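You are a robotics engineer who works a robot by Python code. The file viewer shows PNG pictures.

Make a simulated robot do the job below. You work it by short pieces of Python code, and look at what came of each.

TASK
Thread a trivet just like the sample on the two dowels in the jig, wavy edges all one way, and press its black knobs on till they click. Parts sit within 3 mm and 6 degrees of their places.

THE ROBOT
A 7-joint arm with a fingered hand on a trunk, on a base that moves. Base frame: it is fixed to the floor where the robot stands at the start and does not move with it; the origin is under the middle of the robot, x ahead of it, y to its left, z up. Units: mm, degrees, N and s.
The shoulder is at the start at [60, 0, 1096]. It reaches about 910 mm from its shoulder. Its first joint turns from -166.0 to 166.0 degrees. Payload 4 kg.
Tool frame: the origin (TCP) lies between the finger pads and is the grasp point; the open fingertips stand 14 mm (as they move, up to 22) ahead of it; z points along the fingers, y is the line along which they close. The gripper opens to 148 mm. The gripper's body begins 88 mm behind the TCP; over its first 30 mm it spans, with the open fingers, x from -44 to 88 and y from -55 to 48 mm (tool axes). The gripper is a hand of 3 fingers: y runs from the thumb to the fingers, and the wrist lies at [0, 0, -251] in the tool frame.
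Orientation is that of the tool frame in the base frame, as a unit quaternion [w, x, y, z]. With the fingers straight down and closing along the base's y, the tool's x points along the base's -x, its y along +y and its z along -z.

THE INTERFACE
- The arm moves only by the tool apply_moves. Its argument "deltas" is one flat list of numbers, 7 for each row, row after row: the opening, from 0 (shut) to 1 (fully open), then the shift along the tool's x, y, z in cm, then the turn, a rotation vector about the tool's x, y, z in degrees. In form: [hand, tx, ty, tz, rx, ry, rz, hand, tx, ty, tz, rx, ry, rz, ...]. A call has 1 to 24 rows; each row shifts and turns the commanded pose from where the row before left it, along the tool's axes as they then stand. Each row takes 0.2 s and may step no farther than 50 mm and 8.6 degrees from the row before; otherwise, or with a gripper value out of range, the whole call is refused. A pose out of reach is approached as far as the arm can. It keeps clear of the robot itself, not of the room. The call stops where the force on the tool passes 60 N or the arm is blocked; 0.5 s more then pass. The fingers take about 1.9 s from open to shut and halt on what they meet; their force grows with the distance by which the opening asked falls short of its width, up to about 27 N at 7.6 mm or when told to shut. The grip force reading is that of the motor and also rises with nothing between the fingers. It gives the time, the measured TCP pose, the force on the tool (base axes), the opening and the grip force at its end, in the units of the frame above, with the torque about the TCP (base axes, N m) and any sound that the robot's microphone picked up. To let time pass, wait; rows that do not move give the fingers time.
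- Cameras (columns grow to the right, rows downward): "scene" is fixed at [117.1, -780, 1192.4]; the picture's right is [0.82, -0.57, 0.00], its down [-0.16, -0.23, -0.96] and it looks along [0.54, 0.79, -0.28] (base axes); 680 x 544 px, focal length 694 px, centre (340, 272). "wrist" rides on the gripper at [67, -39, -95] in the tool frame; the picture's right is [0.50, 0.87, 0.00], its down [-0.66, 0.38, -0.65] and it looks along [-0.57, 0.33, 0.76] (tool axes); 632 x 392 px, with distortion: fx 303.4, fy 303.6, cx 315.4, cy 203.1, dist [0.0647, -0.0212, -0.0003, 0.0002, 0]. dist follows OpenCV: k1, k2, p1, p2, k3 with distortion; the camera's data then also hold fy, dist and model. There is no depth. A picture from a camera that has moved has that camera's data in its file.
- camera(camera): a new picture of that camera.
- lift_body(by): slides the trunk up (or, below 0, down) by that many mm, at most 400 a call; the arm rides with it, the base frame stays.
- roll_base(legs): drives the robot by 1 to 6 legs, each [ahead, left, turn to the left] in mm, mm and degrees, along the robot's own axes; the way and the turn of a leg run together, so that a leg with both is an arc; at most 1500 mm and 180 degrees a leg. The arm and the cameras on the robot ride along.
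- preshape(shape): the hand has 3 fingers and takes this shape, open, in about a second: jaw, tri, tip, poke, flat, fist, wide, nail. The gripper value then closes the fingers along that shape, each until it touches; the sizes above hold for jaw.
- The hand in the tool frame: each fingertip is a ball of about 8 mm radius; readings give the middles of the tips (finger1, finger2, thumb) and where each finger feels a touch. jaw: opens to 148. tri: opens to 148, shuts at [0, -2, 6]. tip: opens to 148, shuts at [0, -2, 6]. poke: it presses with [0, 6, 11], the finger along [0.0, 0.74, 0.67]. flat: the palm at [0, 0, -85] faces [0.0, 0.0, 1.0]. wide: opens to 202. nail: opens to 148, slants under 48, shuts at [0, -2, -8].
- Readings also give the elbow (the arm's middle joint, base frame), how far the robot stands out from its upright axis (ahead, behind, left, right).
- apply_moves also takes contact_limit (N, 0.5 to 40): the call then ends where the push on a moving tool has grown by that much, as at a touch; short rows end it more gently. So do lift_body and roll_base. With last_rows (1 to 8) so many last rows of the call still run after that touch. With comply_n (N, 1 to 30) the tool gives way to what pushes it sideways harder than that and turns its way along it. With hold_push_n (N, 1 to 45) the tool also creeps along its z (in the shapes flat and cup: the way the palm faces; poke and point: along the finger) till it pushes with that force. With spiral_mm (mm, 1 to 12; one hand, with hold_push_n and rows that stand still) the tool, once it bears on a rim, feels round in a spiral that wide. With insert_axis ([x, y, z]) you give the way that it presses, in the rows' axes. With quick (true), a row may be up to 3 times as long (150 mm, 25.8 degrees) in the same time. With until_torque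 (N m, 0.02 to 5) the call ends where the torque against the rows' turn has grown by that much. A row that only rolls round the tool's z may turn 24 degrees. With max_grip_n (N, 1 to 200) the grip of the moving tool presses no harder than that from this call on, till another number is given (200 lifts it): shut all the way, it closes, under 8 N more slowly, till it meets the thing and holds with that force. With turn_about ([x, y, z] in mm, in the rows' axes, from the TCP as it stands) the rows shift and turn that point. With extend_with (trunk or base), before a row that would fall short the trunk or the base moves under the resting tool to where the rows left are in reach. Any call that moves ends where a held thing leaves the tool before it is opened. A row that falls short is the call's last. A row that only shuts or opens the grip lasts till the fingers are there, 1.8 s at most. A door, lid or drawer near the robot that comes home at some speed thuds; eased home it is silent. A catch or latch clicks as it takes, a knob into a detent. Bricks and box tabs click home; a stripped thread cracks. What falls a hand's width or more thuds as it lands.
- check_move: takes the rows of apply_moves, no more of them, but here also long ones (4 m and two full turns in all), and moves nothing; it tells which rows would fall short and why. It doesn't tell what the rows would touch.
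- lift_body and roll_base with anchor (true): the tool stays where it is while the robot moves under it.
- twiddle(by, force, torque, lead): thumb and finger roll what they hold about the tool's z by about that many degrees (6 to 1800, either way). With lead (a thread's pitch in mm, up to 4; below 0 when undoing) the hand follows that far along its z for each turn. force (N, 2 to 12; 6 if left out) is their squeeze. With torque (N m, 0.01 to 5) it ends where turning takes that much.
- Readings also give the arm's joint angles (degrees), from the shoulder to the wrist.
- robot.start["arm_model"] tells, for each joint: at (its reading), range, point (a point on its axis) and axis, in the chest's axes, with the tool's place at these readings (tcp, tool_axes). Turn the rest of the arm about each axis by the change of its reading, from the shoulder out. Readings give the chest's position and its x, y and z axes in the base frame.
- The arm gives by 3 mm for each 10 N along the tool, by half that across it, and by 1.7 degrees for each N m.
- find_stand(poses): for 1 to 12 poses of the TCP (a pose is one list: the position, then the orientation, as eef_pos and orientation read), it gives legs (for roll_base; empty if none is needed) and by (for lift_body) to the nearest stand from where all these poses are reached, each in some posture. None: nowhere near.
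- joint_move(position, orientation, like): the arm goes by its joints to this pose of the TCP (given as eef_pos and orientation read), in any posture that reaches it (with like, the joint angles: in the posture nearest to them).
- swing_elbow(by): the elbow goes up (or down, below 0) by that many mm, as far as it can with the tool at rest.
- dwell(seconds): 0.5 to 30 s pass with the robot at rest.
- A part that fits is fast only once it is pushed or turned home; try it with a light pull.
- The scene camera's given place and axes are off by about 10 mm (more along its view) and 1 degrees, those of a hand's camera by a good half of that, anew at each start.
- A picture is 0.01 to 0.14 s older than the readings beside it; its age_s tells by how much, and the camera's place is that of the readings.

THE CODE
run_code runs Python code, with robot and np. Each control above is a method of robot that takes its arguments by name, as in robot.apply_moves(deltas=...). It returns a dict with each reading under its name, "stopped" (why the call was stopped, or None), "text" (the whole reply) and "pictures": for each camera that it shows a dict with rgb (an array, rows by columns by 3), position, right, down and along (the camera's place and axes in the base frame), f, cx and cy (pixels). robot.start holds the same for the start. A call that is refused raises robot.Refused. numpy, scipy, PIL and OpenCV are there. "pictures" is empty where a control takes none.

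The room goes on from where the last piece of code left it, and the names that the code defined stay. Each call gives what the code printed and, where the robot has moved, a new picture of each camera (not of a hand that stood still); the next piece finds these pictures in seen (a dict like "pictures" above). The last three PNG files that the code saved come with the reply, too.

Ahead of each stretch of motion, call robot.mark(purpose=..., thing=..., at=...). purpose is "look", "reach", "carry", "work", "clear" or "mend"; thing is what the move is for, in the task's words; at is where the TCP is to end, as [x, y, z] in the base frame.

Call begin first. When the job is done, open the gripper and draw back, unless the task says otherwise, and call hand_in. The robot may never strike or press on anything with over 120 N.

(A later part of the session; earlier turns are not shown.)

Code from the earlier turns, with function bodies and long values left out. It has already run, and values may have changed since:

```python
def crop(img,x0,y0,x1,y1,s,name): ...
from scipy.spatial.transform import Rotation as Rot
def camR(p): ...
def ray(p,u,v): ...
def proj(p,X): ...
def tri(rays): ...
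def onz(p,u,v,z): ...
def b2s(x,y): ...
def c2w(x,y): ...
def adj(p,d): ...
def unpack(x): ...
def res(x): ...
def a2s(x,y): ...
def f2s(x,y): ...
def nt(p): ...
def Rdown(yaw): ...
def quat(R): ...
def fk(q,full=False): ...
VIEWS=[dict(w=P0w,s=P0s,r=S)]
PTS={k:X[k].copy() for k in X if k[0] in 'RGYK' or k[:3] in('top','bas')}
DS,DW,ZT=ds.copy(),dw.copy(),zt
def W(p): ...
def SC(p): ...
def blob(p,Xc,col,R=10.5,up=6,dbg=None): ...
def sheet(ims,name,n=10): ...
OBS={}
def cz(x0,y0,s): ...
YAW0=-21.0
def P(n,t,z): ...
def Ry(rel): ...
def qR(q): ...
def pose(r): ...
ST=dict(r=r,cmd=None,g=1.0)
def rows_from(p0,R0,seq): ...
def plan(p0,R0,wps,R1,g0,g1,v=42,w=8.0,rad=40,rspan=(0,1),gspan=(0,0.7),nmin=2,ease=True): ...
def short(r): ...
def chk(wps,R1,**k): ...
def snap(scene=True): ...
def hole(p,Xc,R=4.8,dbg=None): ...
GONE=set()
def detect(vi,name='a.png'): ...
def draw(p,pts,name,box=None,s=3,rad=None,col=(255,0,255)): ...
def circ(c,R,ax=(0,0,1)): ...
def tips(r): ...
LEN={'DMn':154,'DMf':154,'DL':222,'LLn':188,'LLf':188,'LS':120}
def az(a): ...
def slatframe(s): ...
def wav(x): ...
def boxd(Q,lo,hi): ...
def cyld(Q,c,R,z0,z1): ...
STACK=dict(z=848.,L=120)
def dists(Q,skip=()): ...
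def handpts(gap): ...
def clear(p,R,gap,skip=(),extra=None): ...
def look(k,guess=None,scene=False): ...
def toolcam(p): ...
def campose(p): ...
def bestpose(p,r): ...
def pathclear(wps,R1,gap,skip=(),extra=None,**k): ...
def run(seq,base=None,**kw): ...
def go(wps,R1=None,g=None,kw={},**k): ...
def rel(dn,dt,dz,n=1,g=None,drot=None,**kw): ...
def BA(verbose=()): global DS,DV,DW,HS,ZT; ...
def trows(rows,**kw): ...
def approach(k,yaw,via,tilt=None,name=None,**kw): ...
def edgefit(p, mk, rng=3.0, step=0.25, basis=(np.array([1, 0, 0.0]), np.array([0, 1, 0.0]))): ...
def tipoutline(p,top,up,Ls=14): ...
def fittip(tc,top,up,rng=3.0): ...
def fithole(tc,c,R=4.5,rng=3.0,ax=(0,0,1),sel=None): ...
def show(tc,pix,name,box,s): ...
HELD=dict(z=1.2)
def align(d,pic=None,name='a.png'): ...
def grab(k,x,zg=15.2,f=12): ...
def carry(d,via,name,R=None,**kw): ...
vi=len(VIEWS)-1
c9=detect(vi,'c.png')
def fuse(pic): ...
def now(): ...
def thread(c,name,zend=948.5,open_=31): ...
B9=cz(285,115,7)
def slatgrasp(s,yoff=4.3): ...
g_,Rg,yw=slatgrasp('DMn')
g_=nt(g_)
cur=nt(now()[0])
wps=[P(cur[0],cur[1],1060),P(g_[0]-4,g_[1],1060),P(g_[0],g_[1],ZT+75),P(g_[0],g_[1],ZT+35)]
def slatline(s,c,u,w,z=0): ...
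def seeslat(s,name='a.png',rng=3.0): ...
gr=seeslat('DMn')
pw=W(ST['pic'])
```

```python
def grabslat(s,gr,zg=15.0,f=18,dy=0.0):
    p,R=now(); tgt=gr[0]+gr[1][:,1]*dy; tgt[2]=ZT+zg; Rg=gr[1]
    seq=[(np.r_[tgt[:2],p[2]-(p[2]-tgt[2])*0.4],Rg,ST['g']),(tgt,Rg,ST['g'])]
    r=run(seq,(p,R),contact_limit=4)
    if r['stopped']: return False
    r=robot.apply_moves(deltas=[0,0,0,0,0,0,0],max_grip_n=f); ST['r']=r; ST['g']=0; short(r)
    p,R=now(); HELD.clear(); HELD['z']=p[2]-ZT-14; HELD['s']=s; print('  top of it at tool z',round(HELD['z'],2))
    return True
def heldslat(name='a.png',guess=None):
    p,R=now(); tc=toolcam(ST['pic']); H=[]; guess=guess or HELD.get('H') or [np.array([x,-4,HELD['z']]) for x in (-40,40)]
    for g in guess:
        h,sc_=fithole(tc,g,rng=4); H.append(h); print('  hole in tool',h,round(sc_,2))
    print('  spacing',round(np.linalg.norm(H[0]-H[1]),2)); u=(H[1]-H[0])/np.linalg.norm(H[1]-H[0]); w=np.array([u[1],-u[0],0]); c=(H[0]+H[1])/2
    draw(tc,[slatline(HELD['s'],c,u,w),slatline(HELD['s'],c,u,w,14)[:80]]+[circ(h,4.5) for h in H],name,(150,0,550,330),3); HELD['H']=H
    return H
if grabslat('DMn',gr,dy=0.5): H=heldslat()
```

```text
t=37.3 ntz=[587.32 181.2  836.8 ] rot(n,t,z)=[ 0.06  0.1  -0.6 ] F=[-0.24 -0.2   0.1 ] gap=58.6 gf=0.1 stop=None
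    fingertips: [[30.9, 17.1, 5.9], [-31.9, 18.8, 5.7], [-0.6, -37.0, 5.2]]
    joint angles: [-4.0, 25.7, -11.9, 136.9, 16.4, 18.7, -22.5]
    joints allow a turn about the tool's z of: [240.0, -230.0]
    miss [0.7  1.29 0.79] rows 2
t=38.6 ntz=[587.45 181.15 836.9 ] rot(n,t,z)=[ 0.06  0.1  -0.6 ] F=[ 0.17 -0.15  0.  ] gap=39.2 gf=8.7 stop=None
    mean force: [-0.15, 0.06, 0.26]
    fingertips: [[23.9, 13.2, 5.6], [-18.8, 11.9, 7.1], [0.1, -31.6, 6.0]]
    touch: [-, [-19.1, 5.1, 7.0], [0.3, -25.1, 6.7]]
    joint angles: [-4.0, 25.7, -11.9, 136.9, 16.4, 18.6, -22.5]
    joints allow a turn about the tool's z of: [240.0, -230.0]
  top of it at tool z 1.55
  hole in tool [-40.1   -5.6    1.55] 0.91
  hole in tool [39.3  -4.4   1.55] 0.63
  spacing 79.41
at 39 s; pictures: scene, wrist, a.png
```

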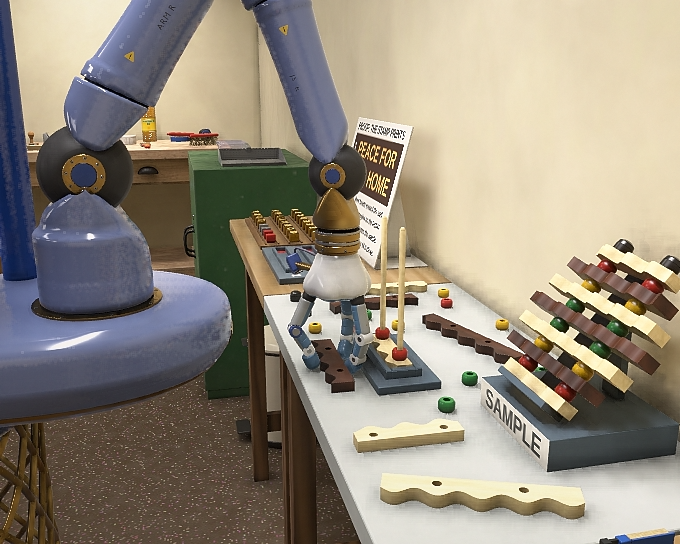

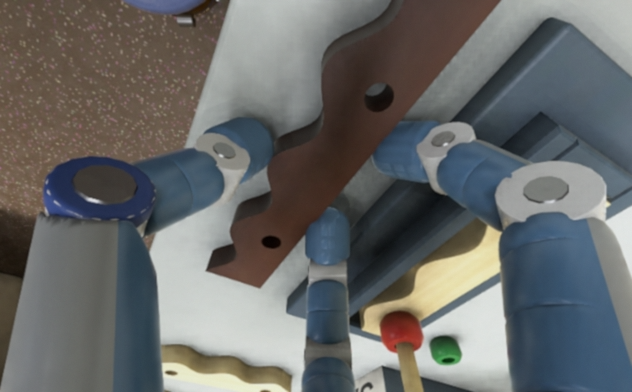

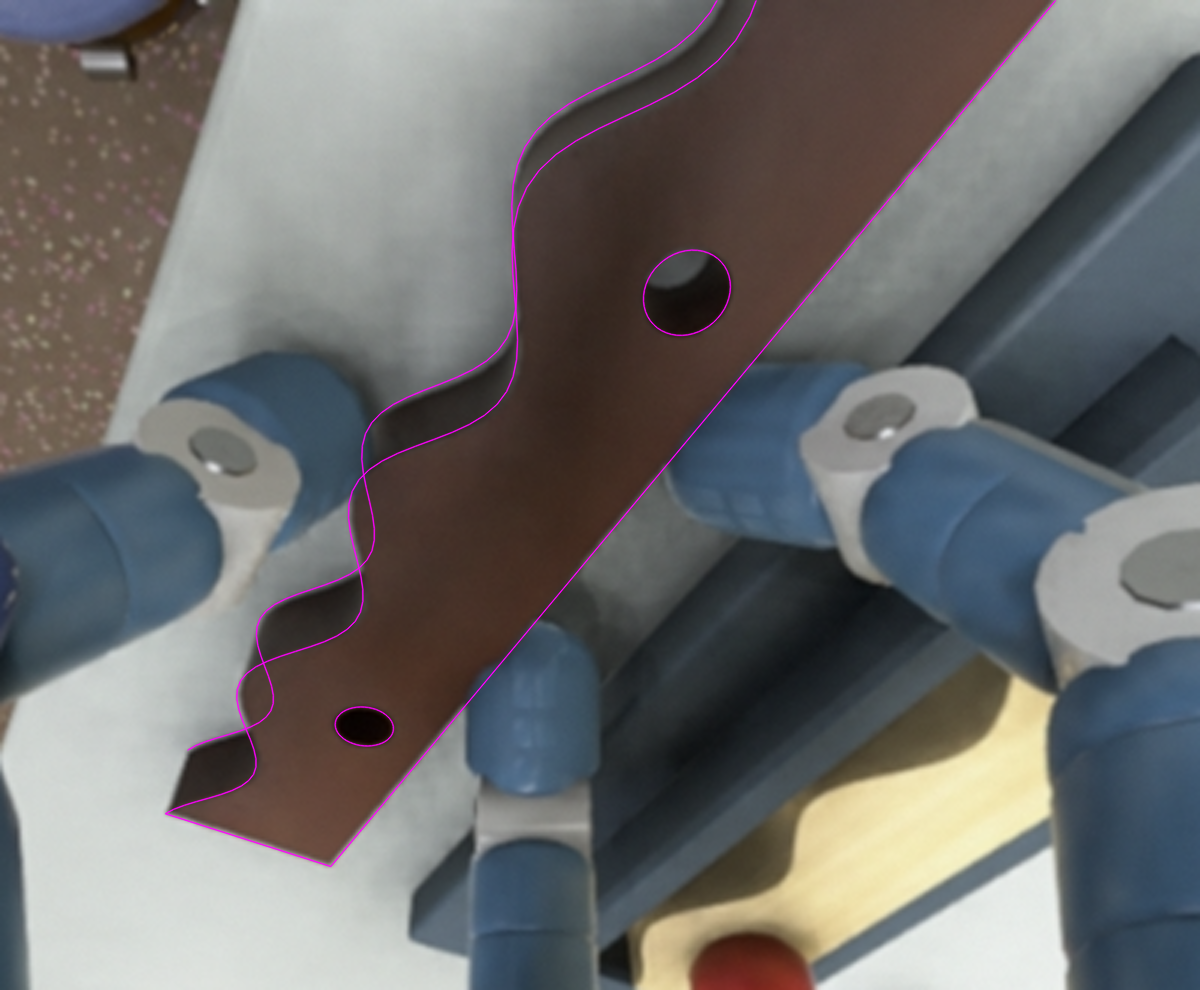

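```python
r=robot.dwell(seconds=0.5); ST['r']=r; short(r)
HELD['z']=2.1; HELD['H']=None; H=heldslat()
```

```text
t=39.1 ntz=[587.45 181.15 836.7 ] rot(n,t,z)=[ 0.06  0.1  -0.6 ] F=[-0.04  0.63 -0.2 ] gap=36.5 gf=13.0 stop=None
    mean force: [-0.07, -0.19, -0.01]
    fingertips: [[9.3, 10.8, 0.7], [-6.4, 11.2, 0.1], [-0.2, -30.8, 5.5]]
    touch: [[7.8, 6.8, 4.1], [-5.2, 6.2, 4.0], [-0.9, -25.6, 5.5]]
    joint angles: [-4.0, 25.7, -11.9, 137.0, 16.4, 18.6, -22.5]
  hole in tool [-43.6  -1.6   2.1] 0.94
  hole in tool [39.  -6.8  2.1] 0.55
  spacing 82.76
at 39 s; pictures: scene, wrist, a.png
```

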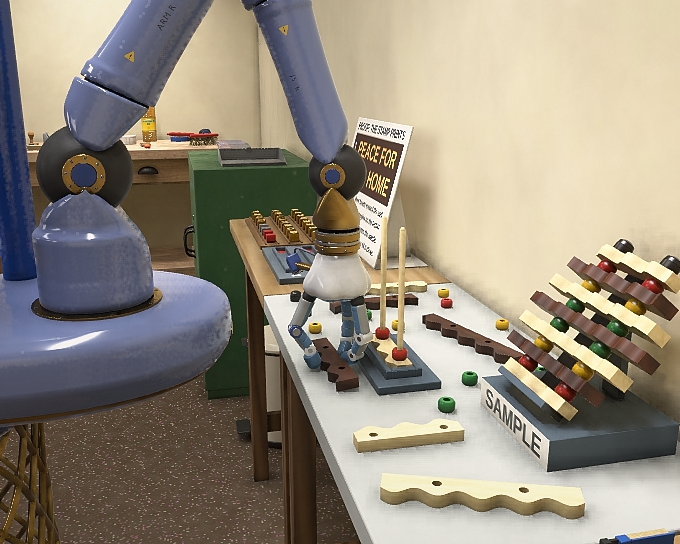

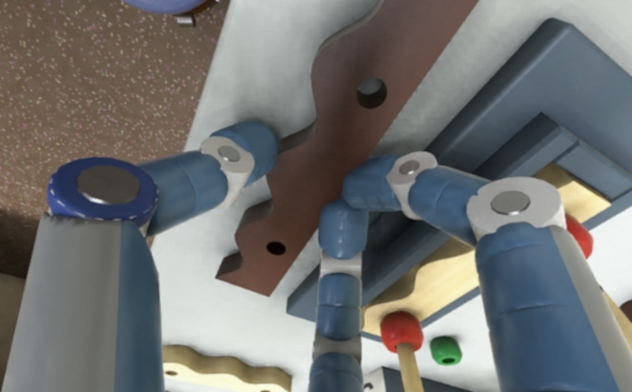

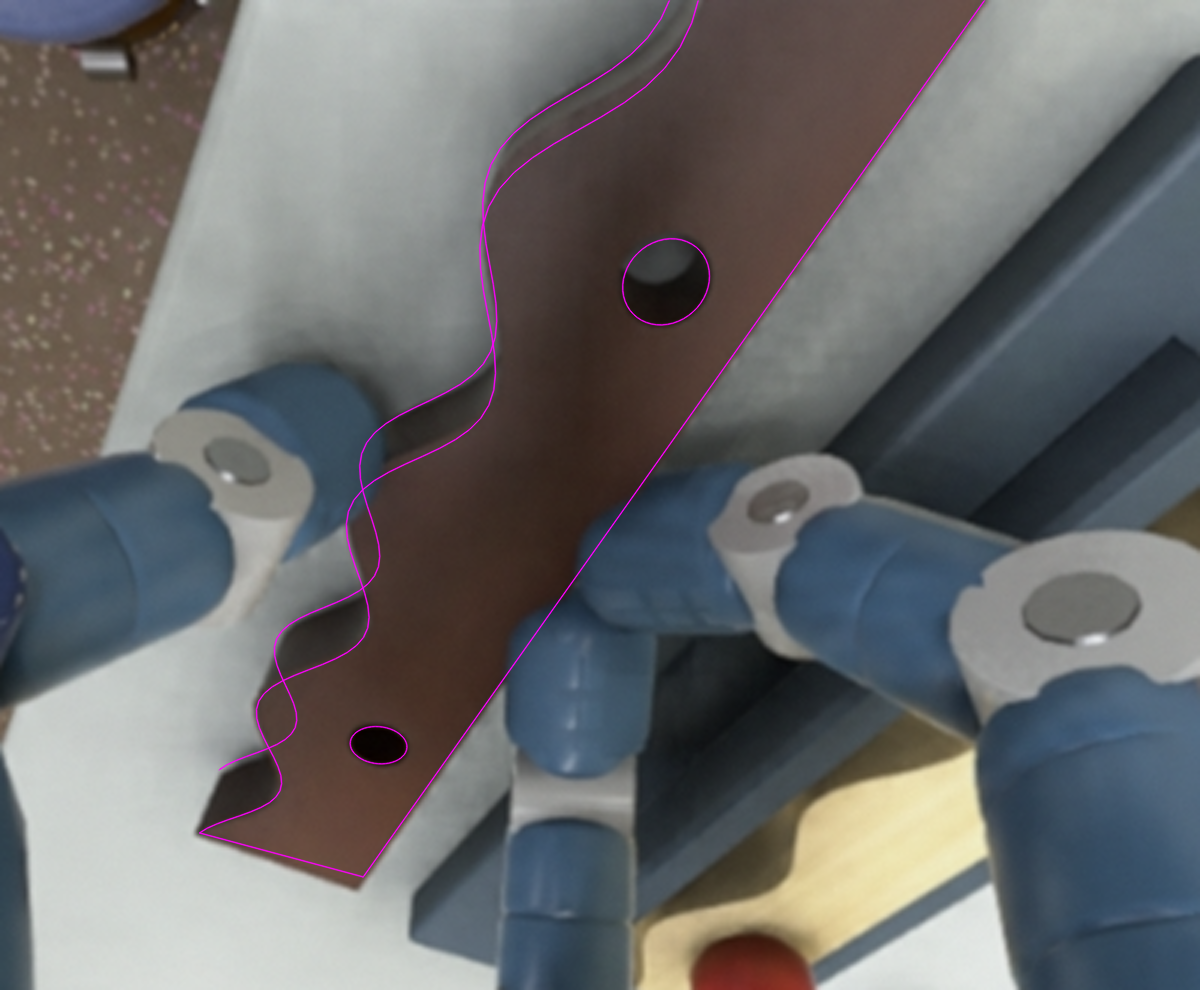

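```python
robot.mark(purpose="mend",thing="medium dark slat",at=ST['r']['eef_pos'])
ST['g']=54/148; r=trows([(0,0,0)])
HELD['H']=None; H=heldslat('b.png')
ST['g']=37/148; r=trows([(0,0,0),(0,0,0),(0,0,0)],max_grip_n=16)
HELD['H']=None; H=heldslat()
```

```text
t=40.5 ntz=[587.45 181.15 836.8 ] rot(n,t,z)=[ 0.06  0.1  -0.6 ] F=[ 0.39 -0.17 -0.1 ] gap=53.4 gf=0.1 stop=None
    mean force: [-0.15, 0.13, -0.13]
    fingertips: [[28.2, 17.1, 6.0], [-28.9, 18.7, 5.7], [-0.4, -36.1, 6.0]]
    joint angles: [-4.0, 25.7, -11.9, 136.9, 16.4, 18.6, -22.5]
    joints allow a turn about the tool's z of: [240.0, -230.0]
  hole in tool [-40.4  -3.2   2.1] 0.91
  hole in tool [39.3 -7.4  2.1] 0.63
  spacing 79.81
t=42.2 ntz=[587.45 181.15 836.7 ] rot(n,t,z)=[ 0.06  0.1  -0.6 ] F=[-0.41 -0.05 -0.6 ] gap=34.6 gf=2.3 stop=None
    mean force: [-0.25, -0.18, 0.03]
    fingertips: [[20.7, 9.2, 5.4], [-20.8, 10.8, 4.7], [0.2, -24.9, 4.7]]
    touch: [[20.4, 2.2, 5.5], [-21.2, 4.5, 5.4], [-1.1, -19.4, 4.9]]
    joint angles: [-4.0, 25.7, -11.9, 137.0, 16.4, 18.6, -22.5]
    joints allow a turn about the tool's z of: [240.0, -230.0]
  hole in tool [-36.6   0.1   2.1] 0.3
  hole in tool [43.5  0.1  2.1] 0.24
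  spacing 80.1
at 42 s; pictures: scene, wrist, b.png, a.png
```

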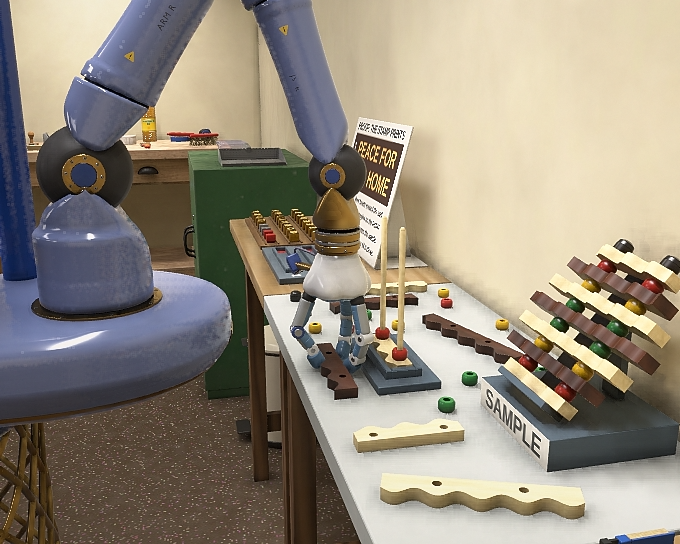

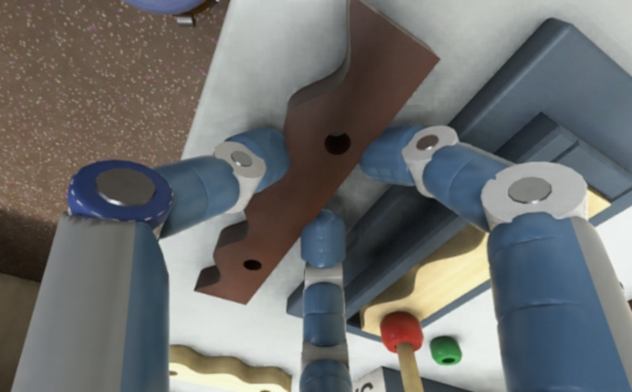

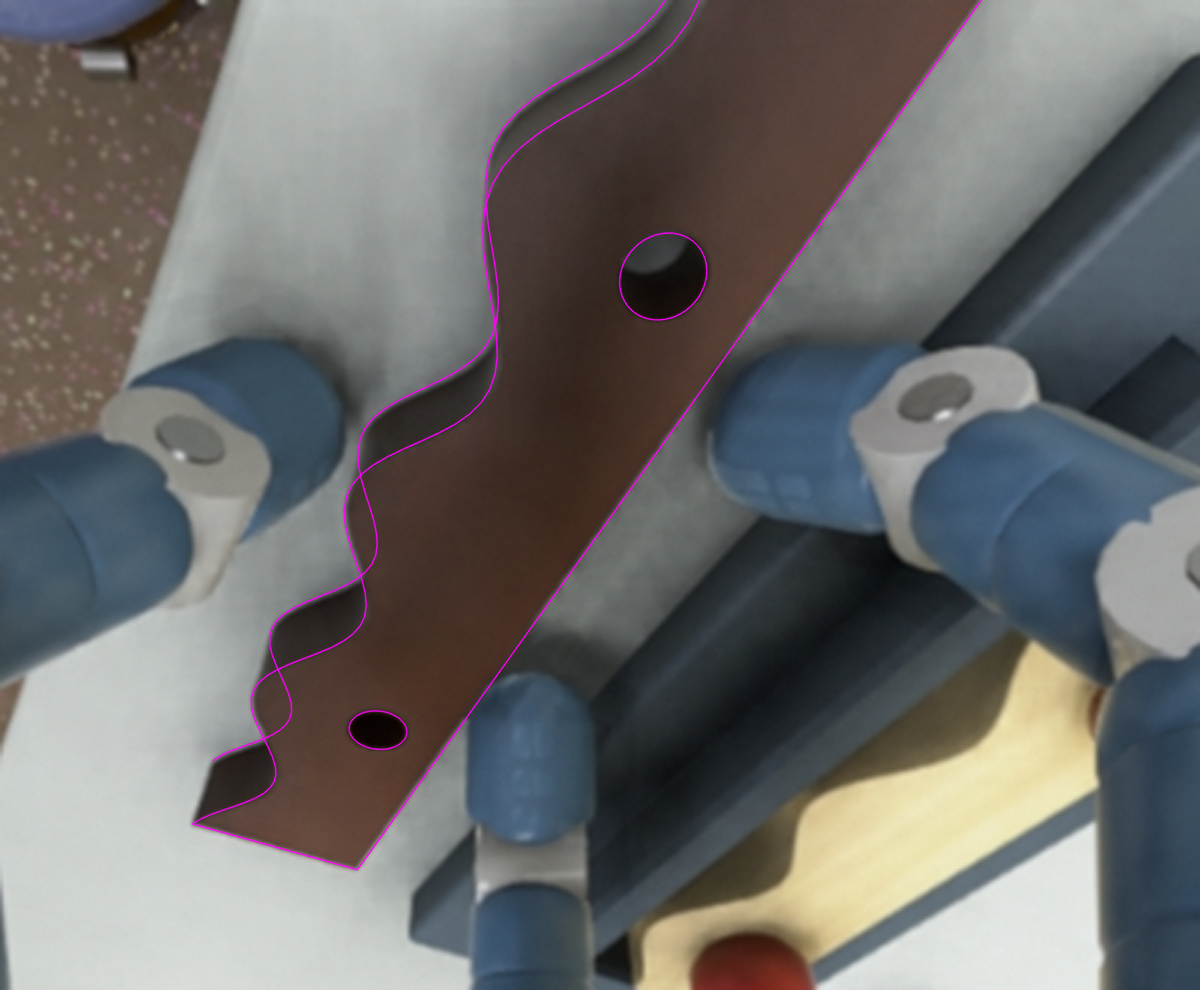

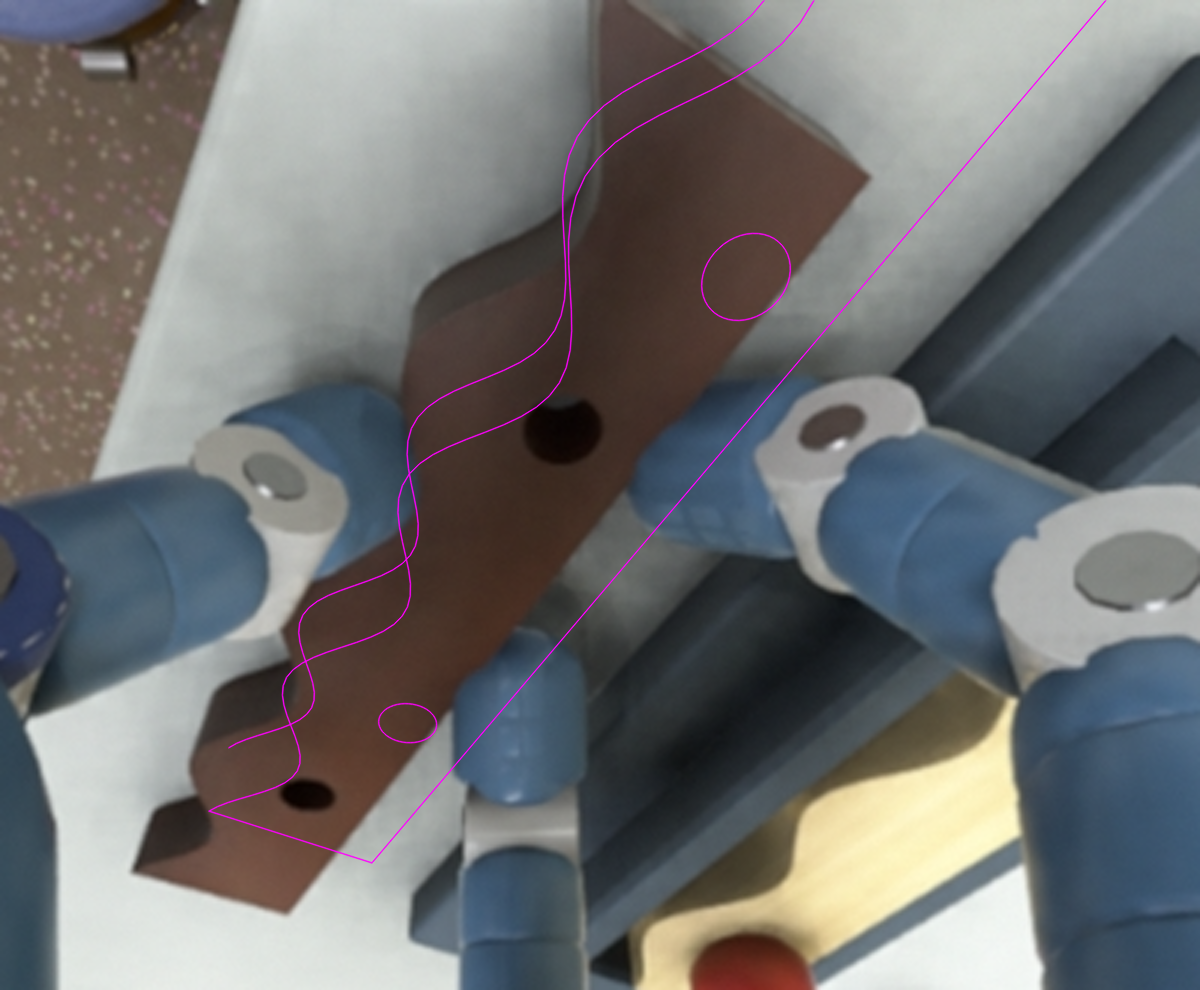

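```python
H=heldslat(guess=[np.array([-60,-8,2.1]),np.array([20,-8,2.1])])
p,R=now()
PTS['DMn0'],PTS['DMn1']=p+R@H[0],p+R@H[1]
for k in [k for k in OBS if k[2][:3]=='DMn']: OBS[(k[0],k[1],'old'+k[2])]=OBS.pop(k)
PTS['oldDMn0'],PTS['oldDMn1']=P(582.05,141.03,835),P(581.47,220.93,835); GONE.update(['oldDMn0','oldDMn1'])
print(nt(PTS['DMn0']),nt(PTS['DMn1']))
def slatgrasp(s,yoff=11.5):
    c,u,w=slatframe(s); yaw=np.degrees(np.arctan2(w[1],w[0])); return c+w*yoff,Rdown(yaw),(yaw-YAW0+270)%360-270
def yawof(R):
    return np.degrees(np.arctan2(R[1,1],R[0,1]))-YAW0
_plan=plan
def plan(p0,R0,wps,R1,g0,g1,turn=None,v=42,w=8.0,rad=40,rspan=(0,1),gspan=(0,0.7),nmin=2,ease=True):
    # turn: total yaw to make (for half turns, where the way round matters)
    if turn is None: return _plan(p0,R0,wps,R1,g0,g1,v=v,w=w,rad=rad,rspan=rspan,gspan=gspan,nmin=nmin,ease=ease)
    dy=(yawof(R1)-yawof(R0)-turn+180)%360-180+turn
    Rz=lambda a: Rot.from_rotvec([0,0,np.radians(a)]).as_matrix()
    half=_plan(p0,np.eye(3),wps,Rz(dy/4),g0,g1,v=v,w=w/4,rad=rad,rspan=rspan,gspan=gspan,nmin=nmin,ease=ease)
    rest=Rot.from_matrix(R0.T@Rz(-dy)@R1).as_rotvec(); out=[]
    for p,Rq,g in half:
        f=Rot.from_matrix(Rq).as_rotvec(degrees=True)[2]/(dy/4); out.append((p,Rz(dy*f)@R0@Rot.from_rotvec(rest*f).as_matrix(),g))
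    return out
gr=slatgrasp('DMn'); g_=nt(gr[0]); print(g_,gr[2],clear(P(g_[0],g_[1],ZT+15),gr[1],54,('DMn',)))
cur=nt(p); wps=[P(cur[0],cur[1],880),P(570,170,985),P(g_[0],g_[1],ZT+65),P(g_[0],g_[1],ZT+35)]
K=dict(turn=-180,rad=[15,60,15],rspan=(0.12,0.8))
seq=plan(p,R,wps,gr[1],54/148,54/148,**K); print(len(seq))
for q,Rq,g in seq: print(nt(q),round(yawof(Rq)),clear(q,Rq,54,('DMn',)))
```

```text
hole in tool [-61.2  -6.5   2.1] 0.88
  hole in tool [19.  -6.8  2.1] 0.73
  spacing 80.2
[581.32 119.92 834.24] [580.87 200.12 834.26]
[569.59 159.95 834.25] -180.37988884795766 (1.7, 'jig')
35
[587.7  181.13 839.14] -1 (1.3, 'jig')
[587.7  181.13 844.72] -1 (3.8, 'jig')
[587.7  181.13 851.7 ] -1 (9.0, 'jig')
[587.7  181.13 858.67] -1 (15.2, 'jig')
[587.7  181.13 865.65] -2 (21.5, 'jig')
[587.54 181.03 872.62] -10 (21.3, 'stack')
[587.11 180.75 879.57] -18 (17.5, 'dowelB')
[586.41 180.32 886.5 ] -26 (13.0, 'dowelB')
[585.44 179.7  893.38] -34 (12.1, 'dowelB')
[584.29 178.99 900.22] -42 (13.7, 'dowelB')
[583.14 178.26 907.06] -50 (18.1, 'dowelB')
[581.99 177.54 913.9 ] -58 (24.9, 'dowelB')
[580.83 176.81 920.74] -66 (19.0, 'dowelB')
[579.68 176.09 927.58] -74 (8.6, 'dowelB')
[578.51 175.34 934.42] -82 (1.2, 'dowelB')
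[577.31 174.55 941.24] -90 (0.7, 'dowelB')
[575.96 173.59 948.02] -98 (6.8, 'dowelB')
[574.33 172.27 954.67] -106 (16.5, 'dowelB')
[571.56 169.36 959.  ] -114 (27.8, 'dowelB')
[570.36 167.29 952.55] -122 (21.4, 'dowelA')
[569.98 166.18 945.68] -130 (8.9, 'dowelA')
[569.84 165.34 938.76] -138 (-0.9, 'dowelA')
[569.78 164.6  931.82] -146 (-4.5, 'dowelA')
[569.75 163.9  924.88] -154 (1.6, 'dowelA')
[569.72 163.19 917.94] 198 (13.0, 'dowelA')
[569.7  162.49 911.01] 190 (25.2, 'dowelA')
[569.67 161.79 904.07] 182 (32.2, 'dowelA')
[569.64 161.11 897.12] 180 (30.4, 'dowelA')
[569.62 160.57 890.17] 180 (30.1, 'dowelA')
[569.6  160.21 883.21] 180 (29.9, 'dowelA')
[569.59 160.   876.23] 180 (27.6, 'stack')
[569.59 159.95 869.26] 180 (23.9, 'stack')
[569.59 159.95 862.28] 180 (19.7, 'jig')
[569.59 159.95 857.75] 180 (15.7, 'jig')
[569.59 159.95 856.01] 180 (14.2, 'jig')
at 42 s; pictures: a.png
```

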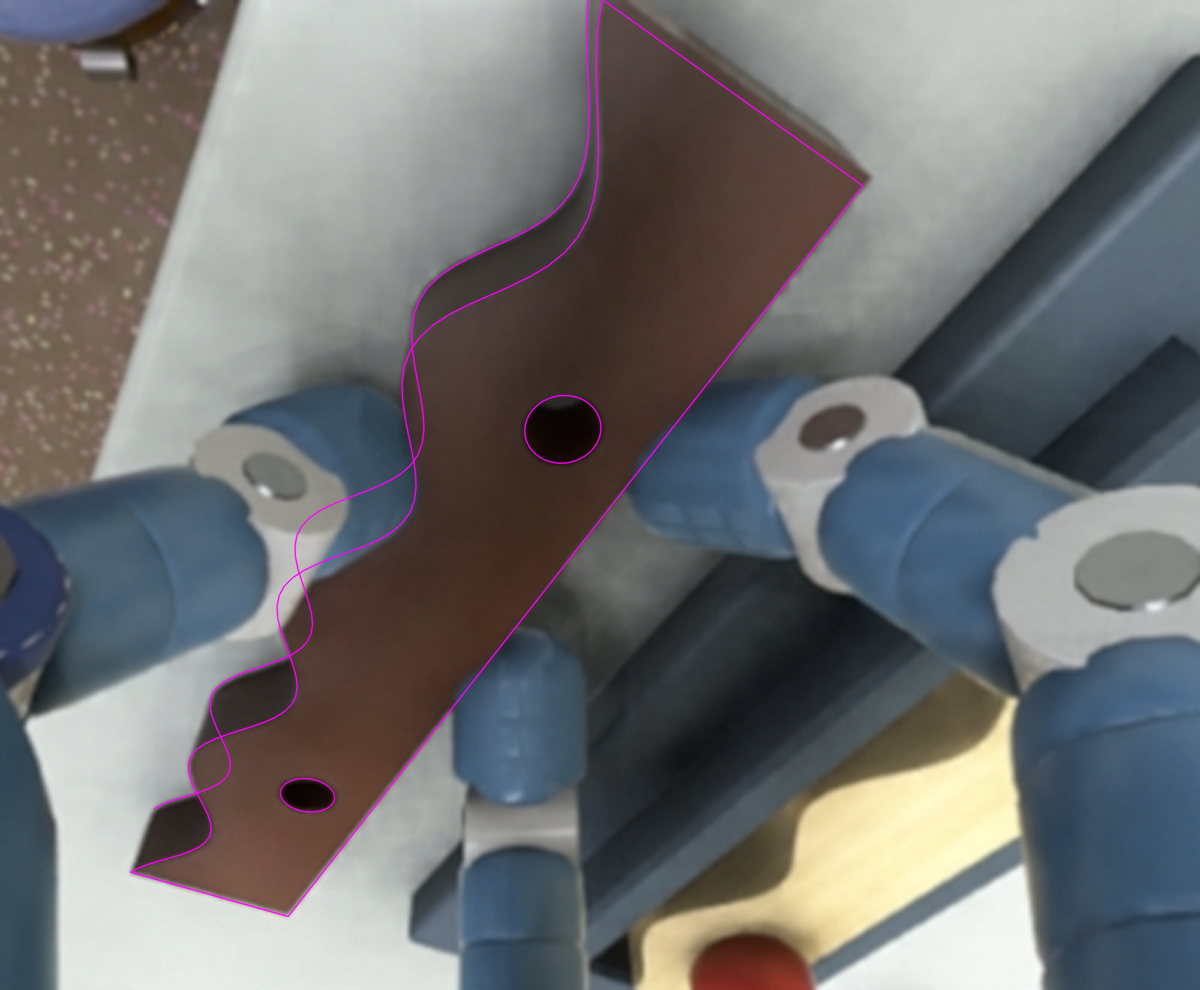

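```python
wps=[P(cur[0],cur[1],990),P(g_[0]-4,g_[1],990),P(g_[0],g_[1],ZT+35)]
K=dict(turn=-180,rad=[20,20],rspan=(0.2,0.72),w=16)
seq=plan(p,R,wps,gr[1],54/148,54/148,**K); print(len(seq))
for q,Rq,g in seq: print(nt(q),round(yawof(Rq)),clear(q,Rq,54,('DMn',)))
print(robot.check_move(deltas=rows_from(p,R,seq))['text'])
```

```text
24
[587.7  181.13 841.87] -1 (2.2, 'jig')
[587.7  181.13 852.91] -1 (10.1, 'jig')
[587.7  181.13 866.71] -1 (22.7, 'jig')
[587.7  181.13 880.52] -1 (27.0, 'dowelB')
[587.7  181.13 894.32] -1 (27.0, 'dowelB')
[587.7  181.13 908.12] -13 (21.7, 'dowelB')
[587.7  181.13 921.92] -28 (10.8, 'dowelB')
[587.7  181.13 935.72] -44 (10.1, 'dowelB')
[587.7  181.13 949.52] -60 (20.0, 'dowelB')
[587.7  181.13 963.32] -75 (23.6, 'dowelA')
[587.26 180.7  977.08] -91 (17.9, 'dowelA')
[582.1  175.76 988.31] -107 (25.4, 'dowelA')
[572.42 166.46 989.02] -122 (44.1, 'dowelB')
[566.64 160.63 978.72] -138 (37.6, 'dowelA')
[566.34 159.95 964.99] -154 (30.5, 'dowelA')
[566.75 159.95 951.19] 191 (36.6, 'dowelA')
[567.16 159.95 937.4 ] 180 (31.7, 'dowelA')
[567.57 159.95 923.6 ] 180 (31.4, 'dowelA')
[567.99 159.95 909.81] 180 (31.1, 'dowelA')
[568.4  159.95 896.01] 180 (30.7, 'dowelA')
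[568.81 159.95 882.22] 180 (30.4, 'dowelA')
[569.22 159.95 868.42] 180 (23.8, 'stack')
[569.49 159.95 859.46] 180 (17.2, 'jig')
[569.59 159.95 856.01] 180 (14.2, 'jig')
every row is in reach
fingertips at the last pose, as now bent (base frame): [[572.0, -78.0, 853.0], [586.0, -40.0, 853.0], [611.0, -72.0, 853.0]]
at 42 s; pictures: scene, wrist
```

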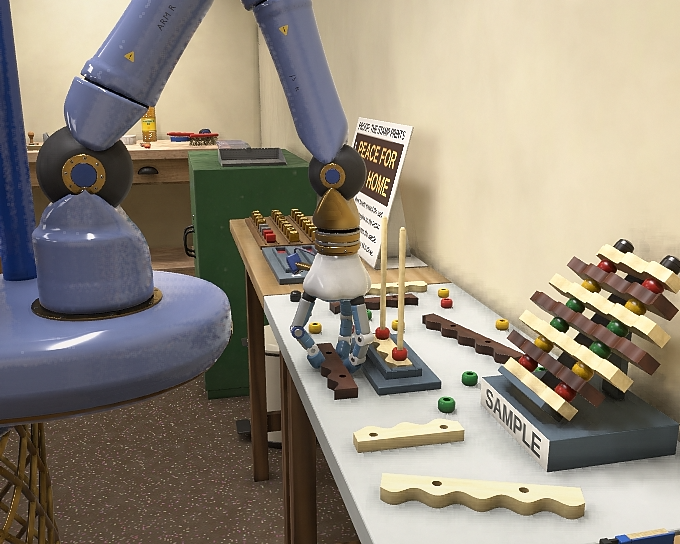

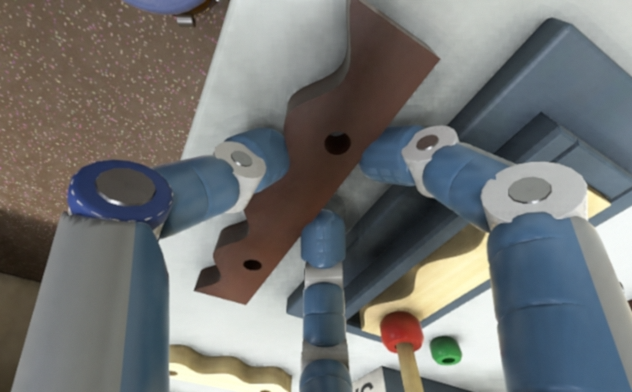

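```python
robot.mark(purpose="mend",thing="medium dark slat",at=[float(a) for a in P(g_[0],g_[1],ZT+15)])
ST['g']=48/148; trows([(0,0,0)])
wps=[P(cur[0]-3,cur[1],1000),P(g_[0]-4,g_[1],1000),P(g_[0],g_[1],ZT+35)]
r=go(wps,gr[1],g=54,kw=dict(quick=True),gspan=(0.5,0.6),**K)
gr=seeslat('DMn'); print(nt(gr[0]),gr[2])
```

```text
t=43.5 ntz=[587.45 181.15 836.8 ] rot(n,t,z)=[ 0.06  0.1  -0.6 ] F=[ 0.72 -0.47  0.7 ] gap=49.0 gf=0.1 stop=None
    mean force: [0.01, -0.13, -0.08]
    fingertips: [[26.5, 15.9, 6.4], [-27.3, 14.8, 4.2], [-0.1, -32.2, 5.5]]
    joint angles: [-4.0, 25.7, -11.9, 136.9, 16.4, 18.6, -22.5]
    joints allow a turn about the tool's z of: [240.0, -230.0]
t=48.7 ntz=[567.91 158.3  856.9 ] rot(n,t,z)=[   0.3    -0.2  -179.94] F=[-1.08 -0.54  0.7 ] gap=56.0 gf=0.0 stop=None
    fingertips: [[30.5, 17.9, 6.0], [-31.2, 18.1, 5.0], [-0.6, -35.3, 5.1]]
    joint angles: [-11.3, 22.1, -25.0, 139.8, 25.6, 21.8, 143.3]
    joints allow a turn about the tool's z of: [70.0, -360.0]
    miss [-1.68 -1.65  0.89] rows 24
  hole 0 [580.61 120.71 834.24] shift [-0.71  0.79] 0.7
  hole 1 [578.66 200.69 834.26] shift [-2.21  0.57] 0.94
  spacing 80.0
[568.14 160.42 834.25] -179.30662930762264
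at 49 s; pictures: scene, wrist, a.png
```

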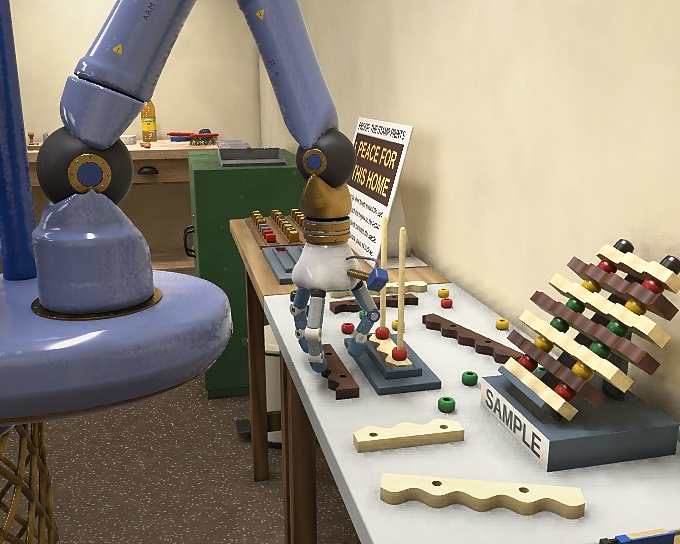

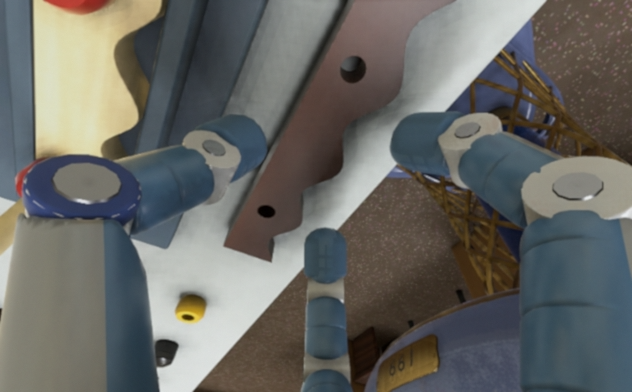

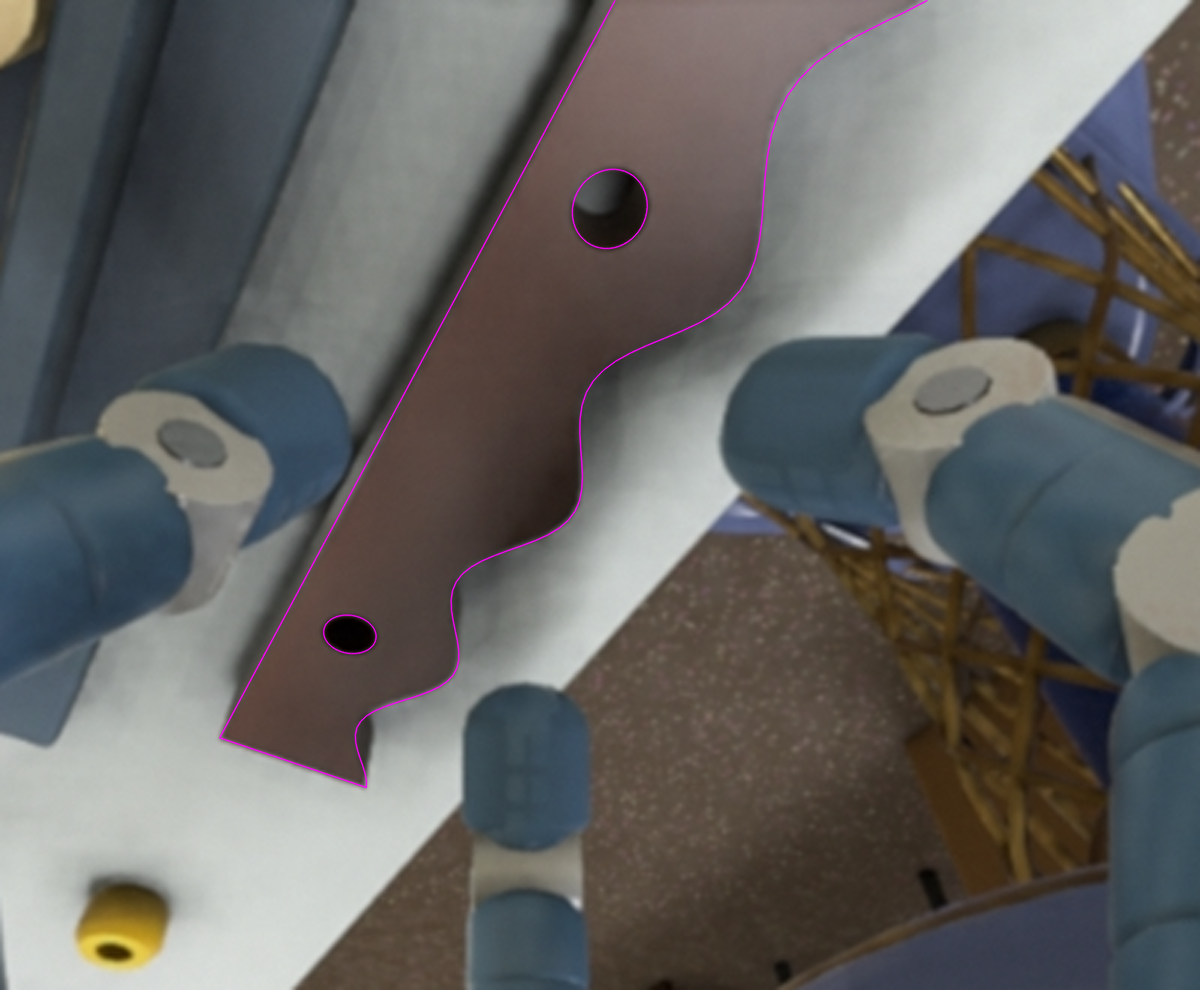

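```python
VIEWS.append(dict(w=seen['wrist'],s=seen['scene'],r=ST['r'])); V180=len(VIEWS)-1
for i in '01': PTS['DMn'+i][2]=ZT+14
gr=seeslat('DMn','b.png')
def grabslat(s,gr,zg=15.0,f=14,ask=27):
    p,R=now(); tgt=gr[0].copy(); tgt[2]=ZT+zg; Rg=gr[1]
    seq=[(np.r_[tgt[:2],p[2]-(p[2]-tgt[2])*0.4],Rg,ST['g']),(tgt,Rg,ST['g'])]
    r=run(seq,(p,R),contact_limit=4)
    if r['stopped']: return False
    r=robot.apply_moves(deltas=[45/148,0,-0.3,0,0,0,0, 37/148,0,-0.3,0,0,0,0, ask/148,0,0,0,0,0,0, ask/148,0,0,0,0,0,0],max_grip_n=f); ST['r']=r; ST['g']=ask/148; short(r)
    p,R=now(); HELD.clear(); HELD['z']=p[2]-ZT-14; HELD['s']=s; print('  top of it at tool z',round(HELD['z'],2))
    return True
def heldslat(name='a.png',guess=None):
    p,R=now(); tc=toolcam(ST['pic']); H=[]; guess=guess or HELD.get('H') or [np.array([x,-5.5,HELD['z']]) for x in (-40,40)]
    for g in guess:
        h,sc_=fithole(tc,g,rng=4); H.append(h); print('  hole in tool',h,round(sc_,2))
    print('  spacing',round(np.linalg.norm(H[0]-H[1]),2)); u=(H[1]-H[0])/np.linalg.norm(H[1]-H[0]); w=-np.array([u[1],-u[0],0]); c=(H[0]+H[1])/2
    draw(tc,[slatline(HELD['s'],c,u,w),slatline(HELD['s'],c,u,w,14)[80:82]]+[circ(h,4.5) for h in H],name,(150,0,550,330),3); HELD['H']=H
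    return H
if grabslat('DMn',gr): H=heldslat()
```

```text
hole 0 [580.81 120.51 835.01] shift [-0.51  0.59] 0.7
  hole 1 [578.77 200.09 835.  ] shift [-2.1  -0.03] 0.94
  spacing 79.61
t=50.0 ntz=[568.18 161.42 835.7 ] rot(n,t,z)=[   0.25    0.05 -179.52] F=[-0.41 -0.59  0.9 ] gap=56.0 gf=0.0 stop=None
    fingertips: [[30.5, 17.9, 6.0], [-31.2, 18.1, 5.0], [-0.6, -35.3, 5.1]]
    joint angles: [-7.5, 25.6, -20.3, 140.1, 29.8, 17.7, 139.3]
    joints allow a turn about the tool's z of: [70.0, -360.0]
    miss [-0.11  1.42 -0.31] rows 2
t=52.0 ntz=[576.67 161.46 837.3 ] rot(n,t,z)=[   0.25    0.05 -179.52] F=[-0.56 -0.22  0.  ] gap=31.4 gf=14.0 stop=None
    mean force: [0.03, 0.28, -0.23]
    fingertips: [[13.4, 11.8, 3.3], [-14.3, 11.4, 2.7], [0.8, -24.0, 6.3]]
    touch: [[12.3, 7.1, 4.0], [-12.2, 6.4, 3.4], [-0.3, -18.4, 5.3]]
    joint angles: [-7.9, 26.2, -20.6, 139.0, 29.7, 18.5, 139.7]
    joints allow a turn about the tool's z of: [70.0, -360.0]
  top of it at tool z 1.11
  hole in tool [-41.3   -6.9    1.11] 0.99
  hole in tool [39.7  -6.5   1.11] 0.74
  spacing 81.0
at 52 s; pictures: scene, wrist, b.png, a.png
```

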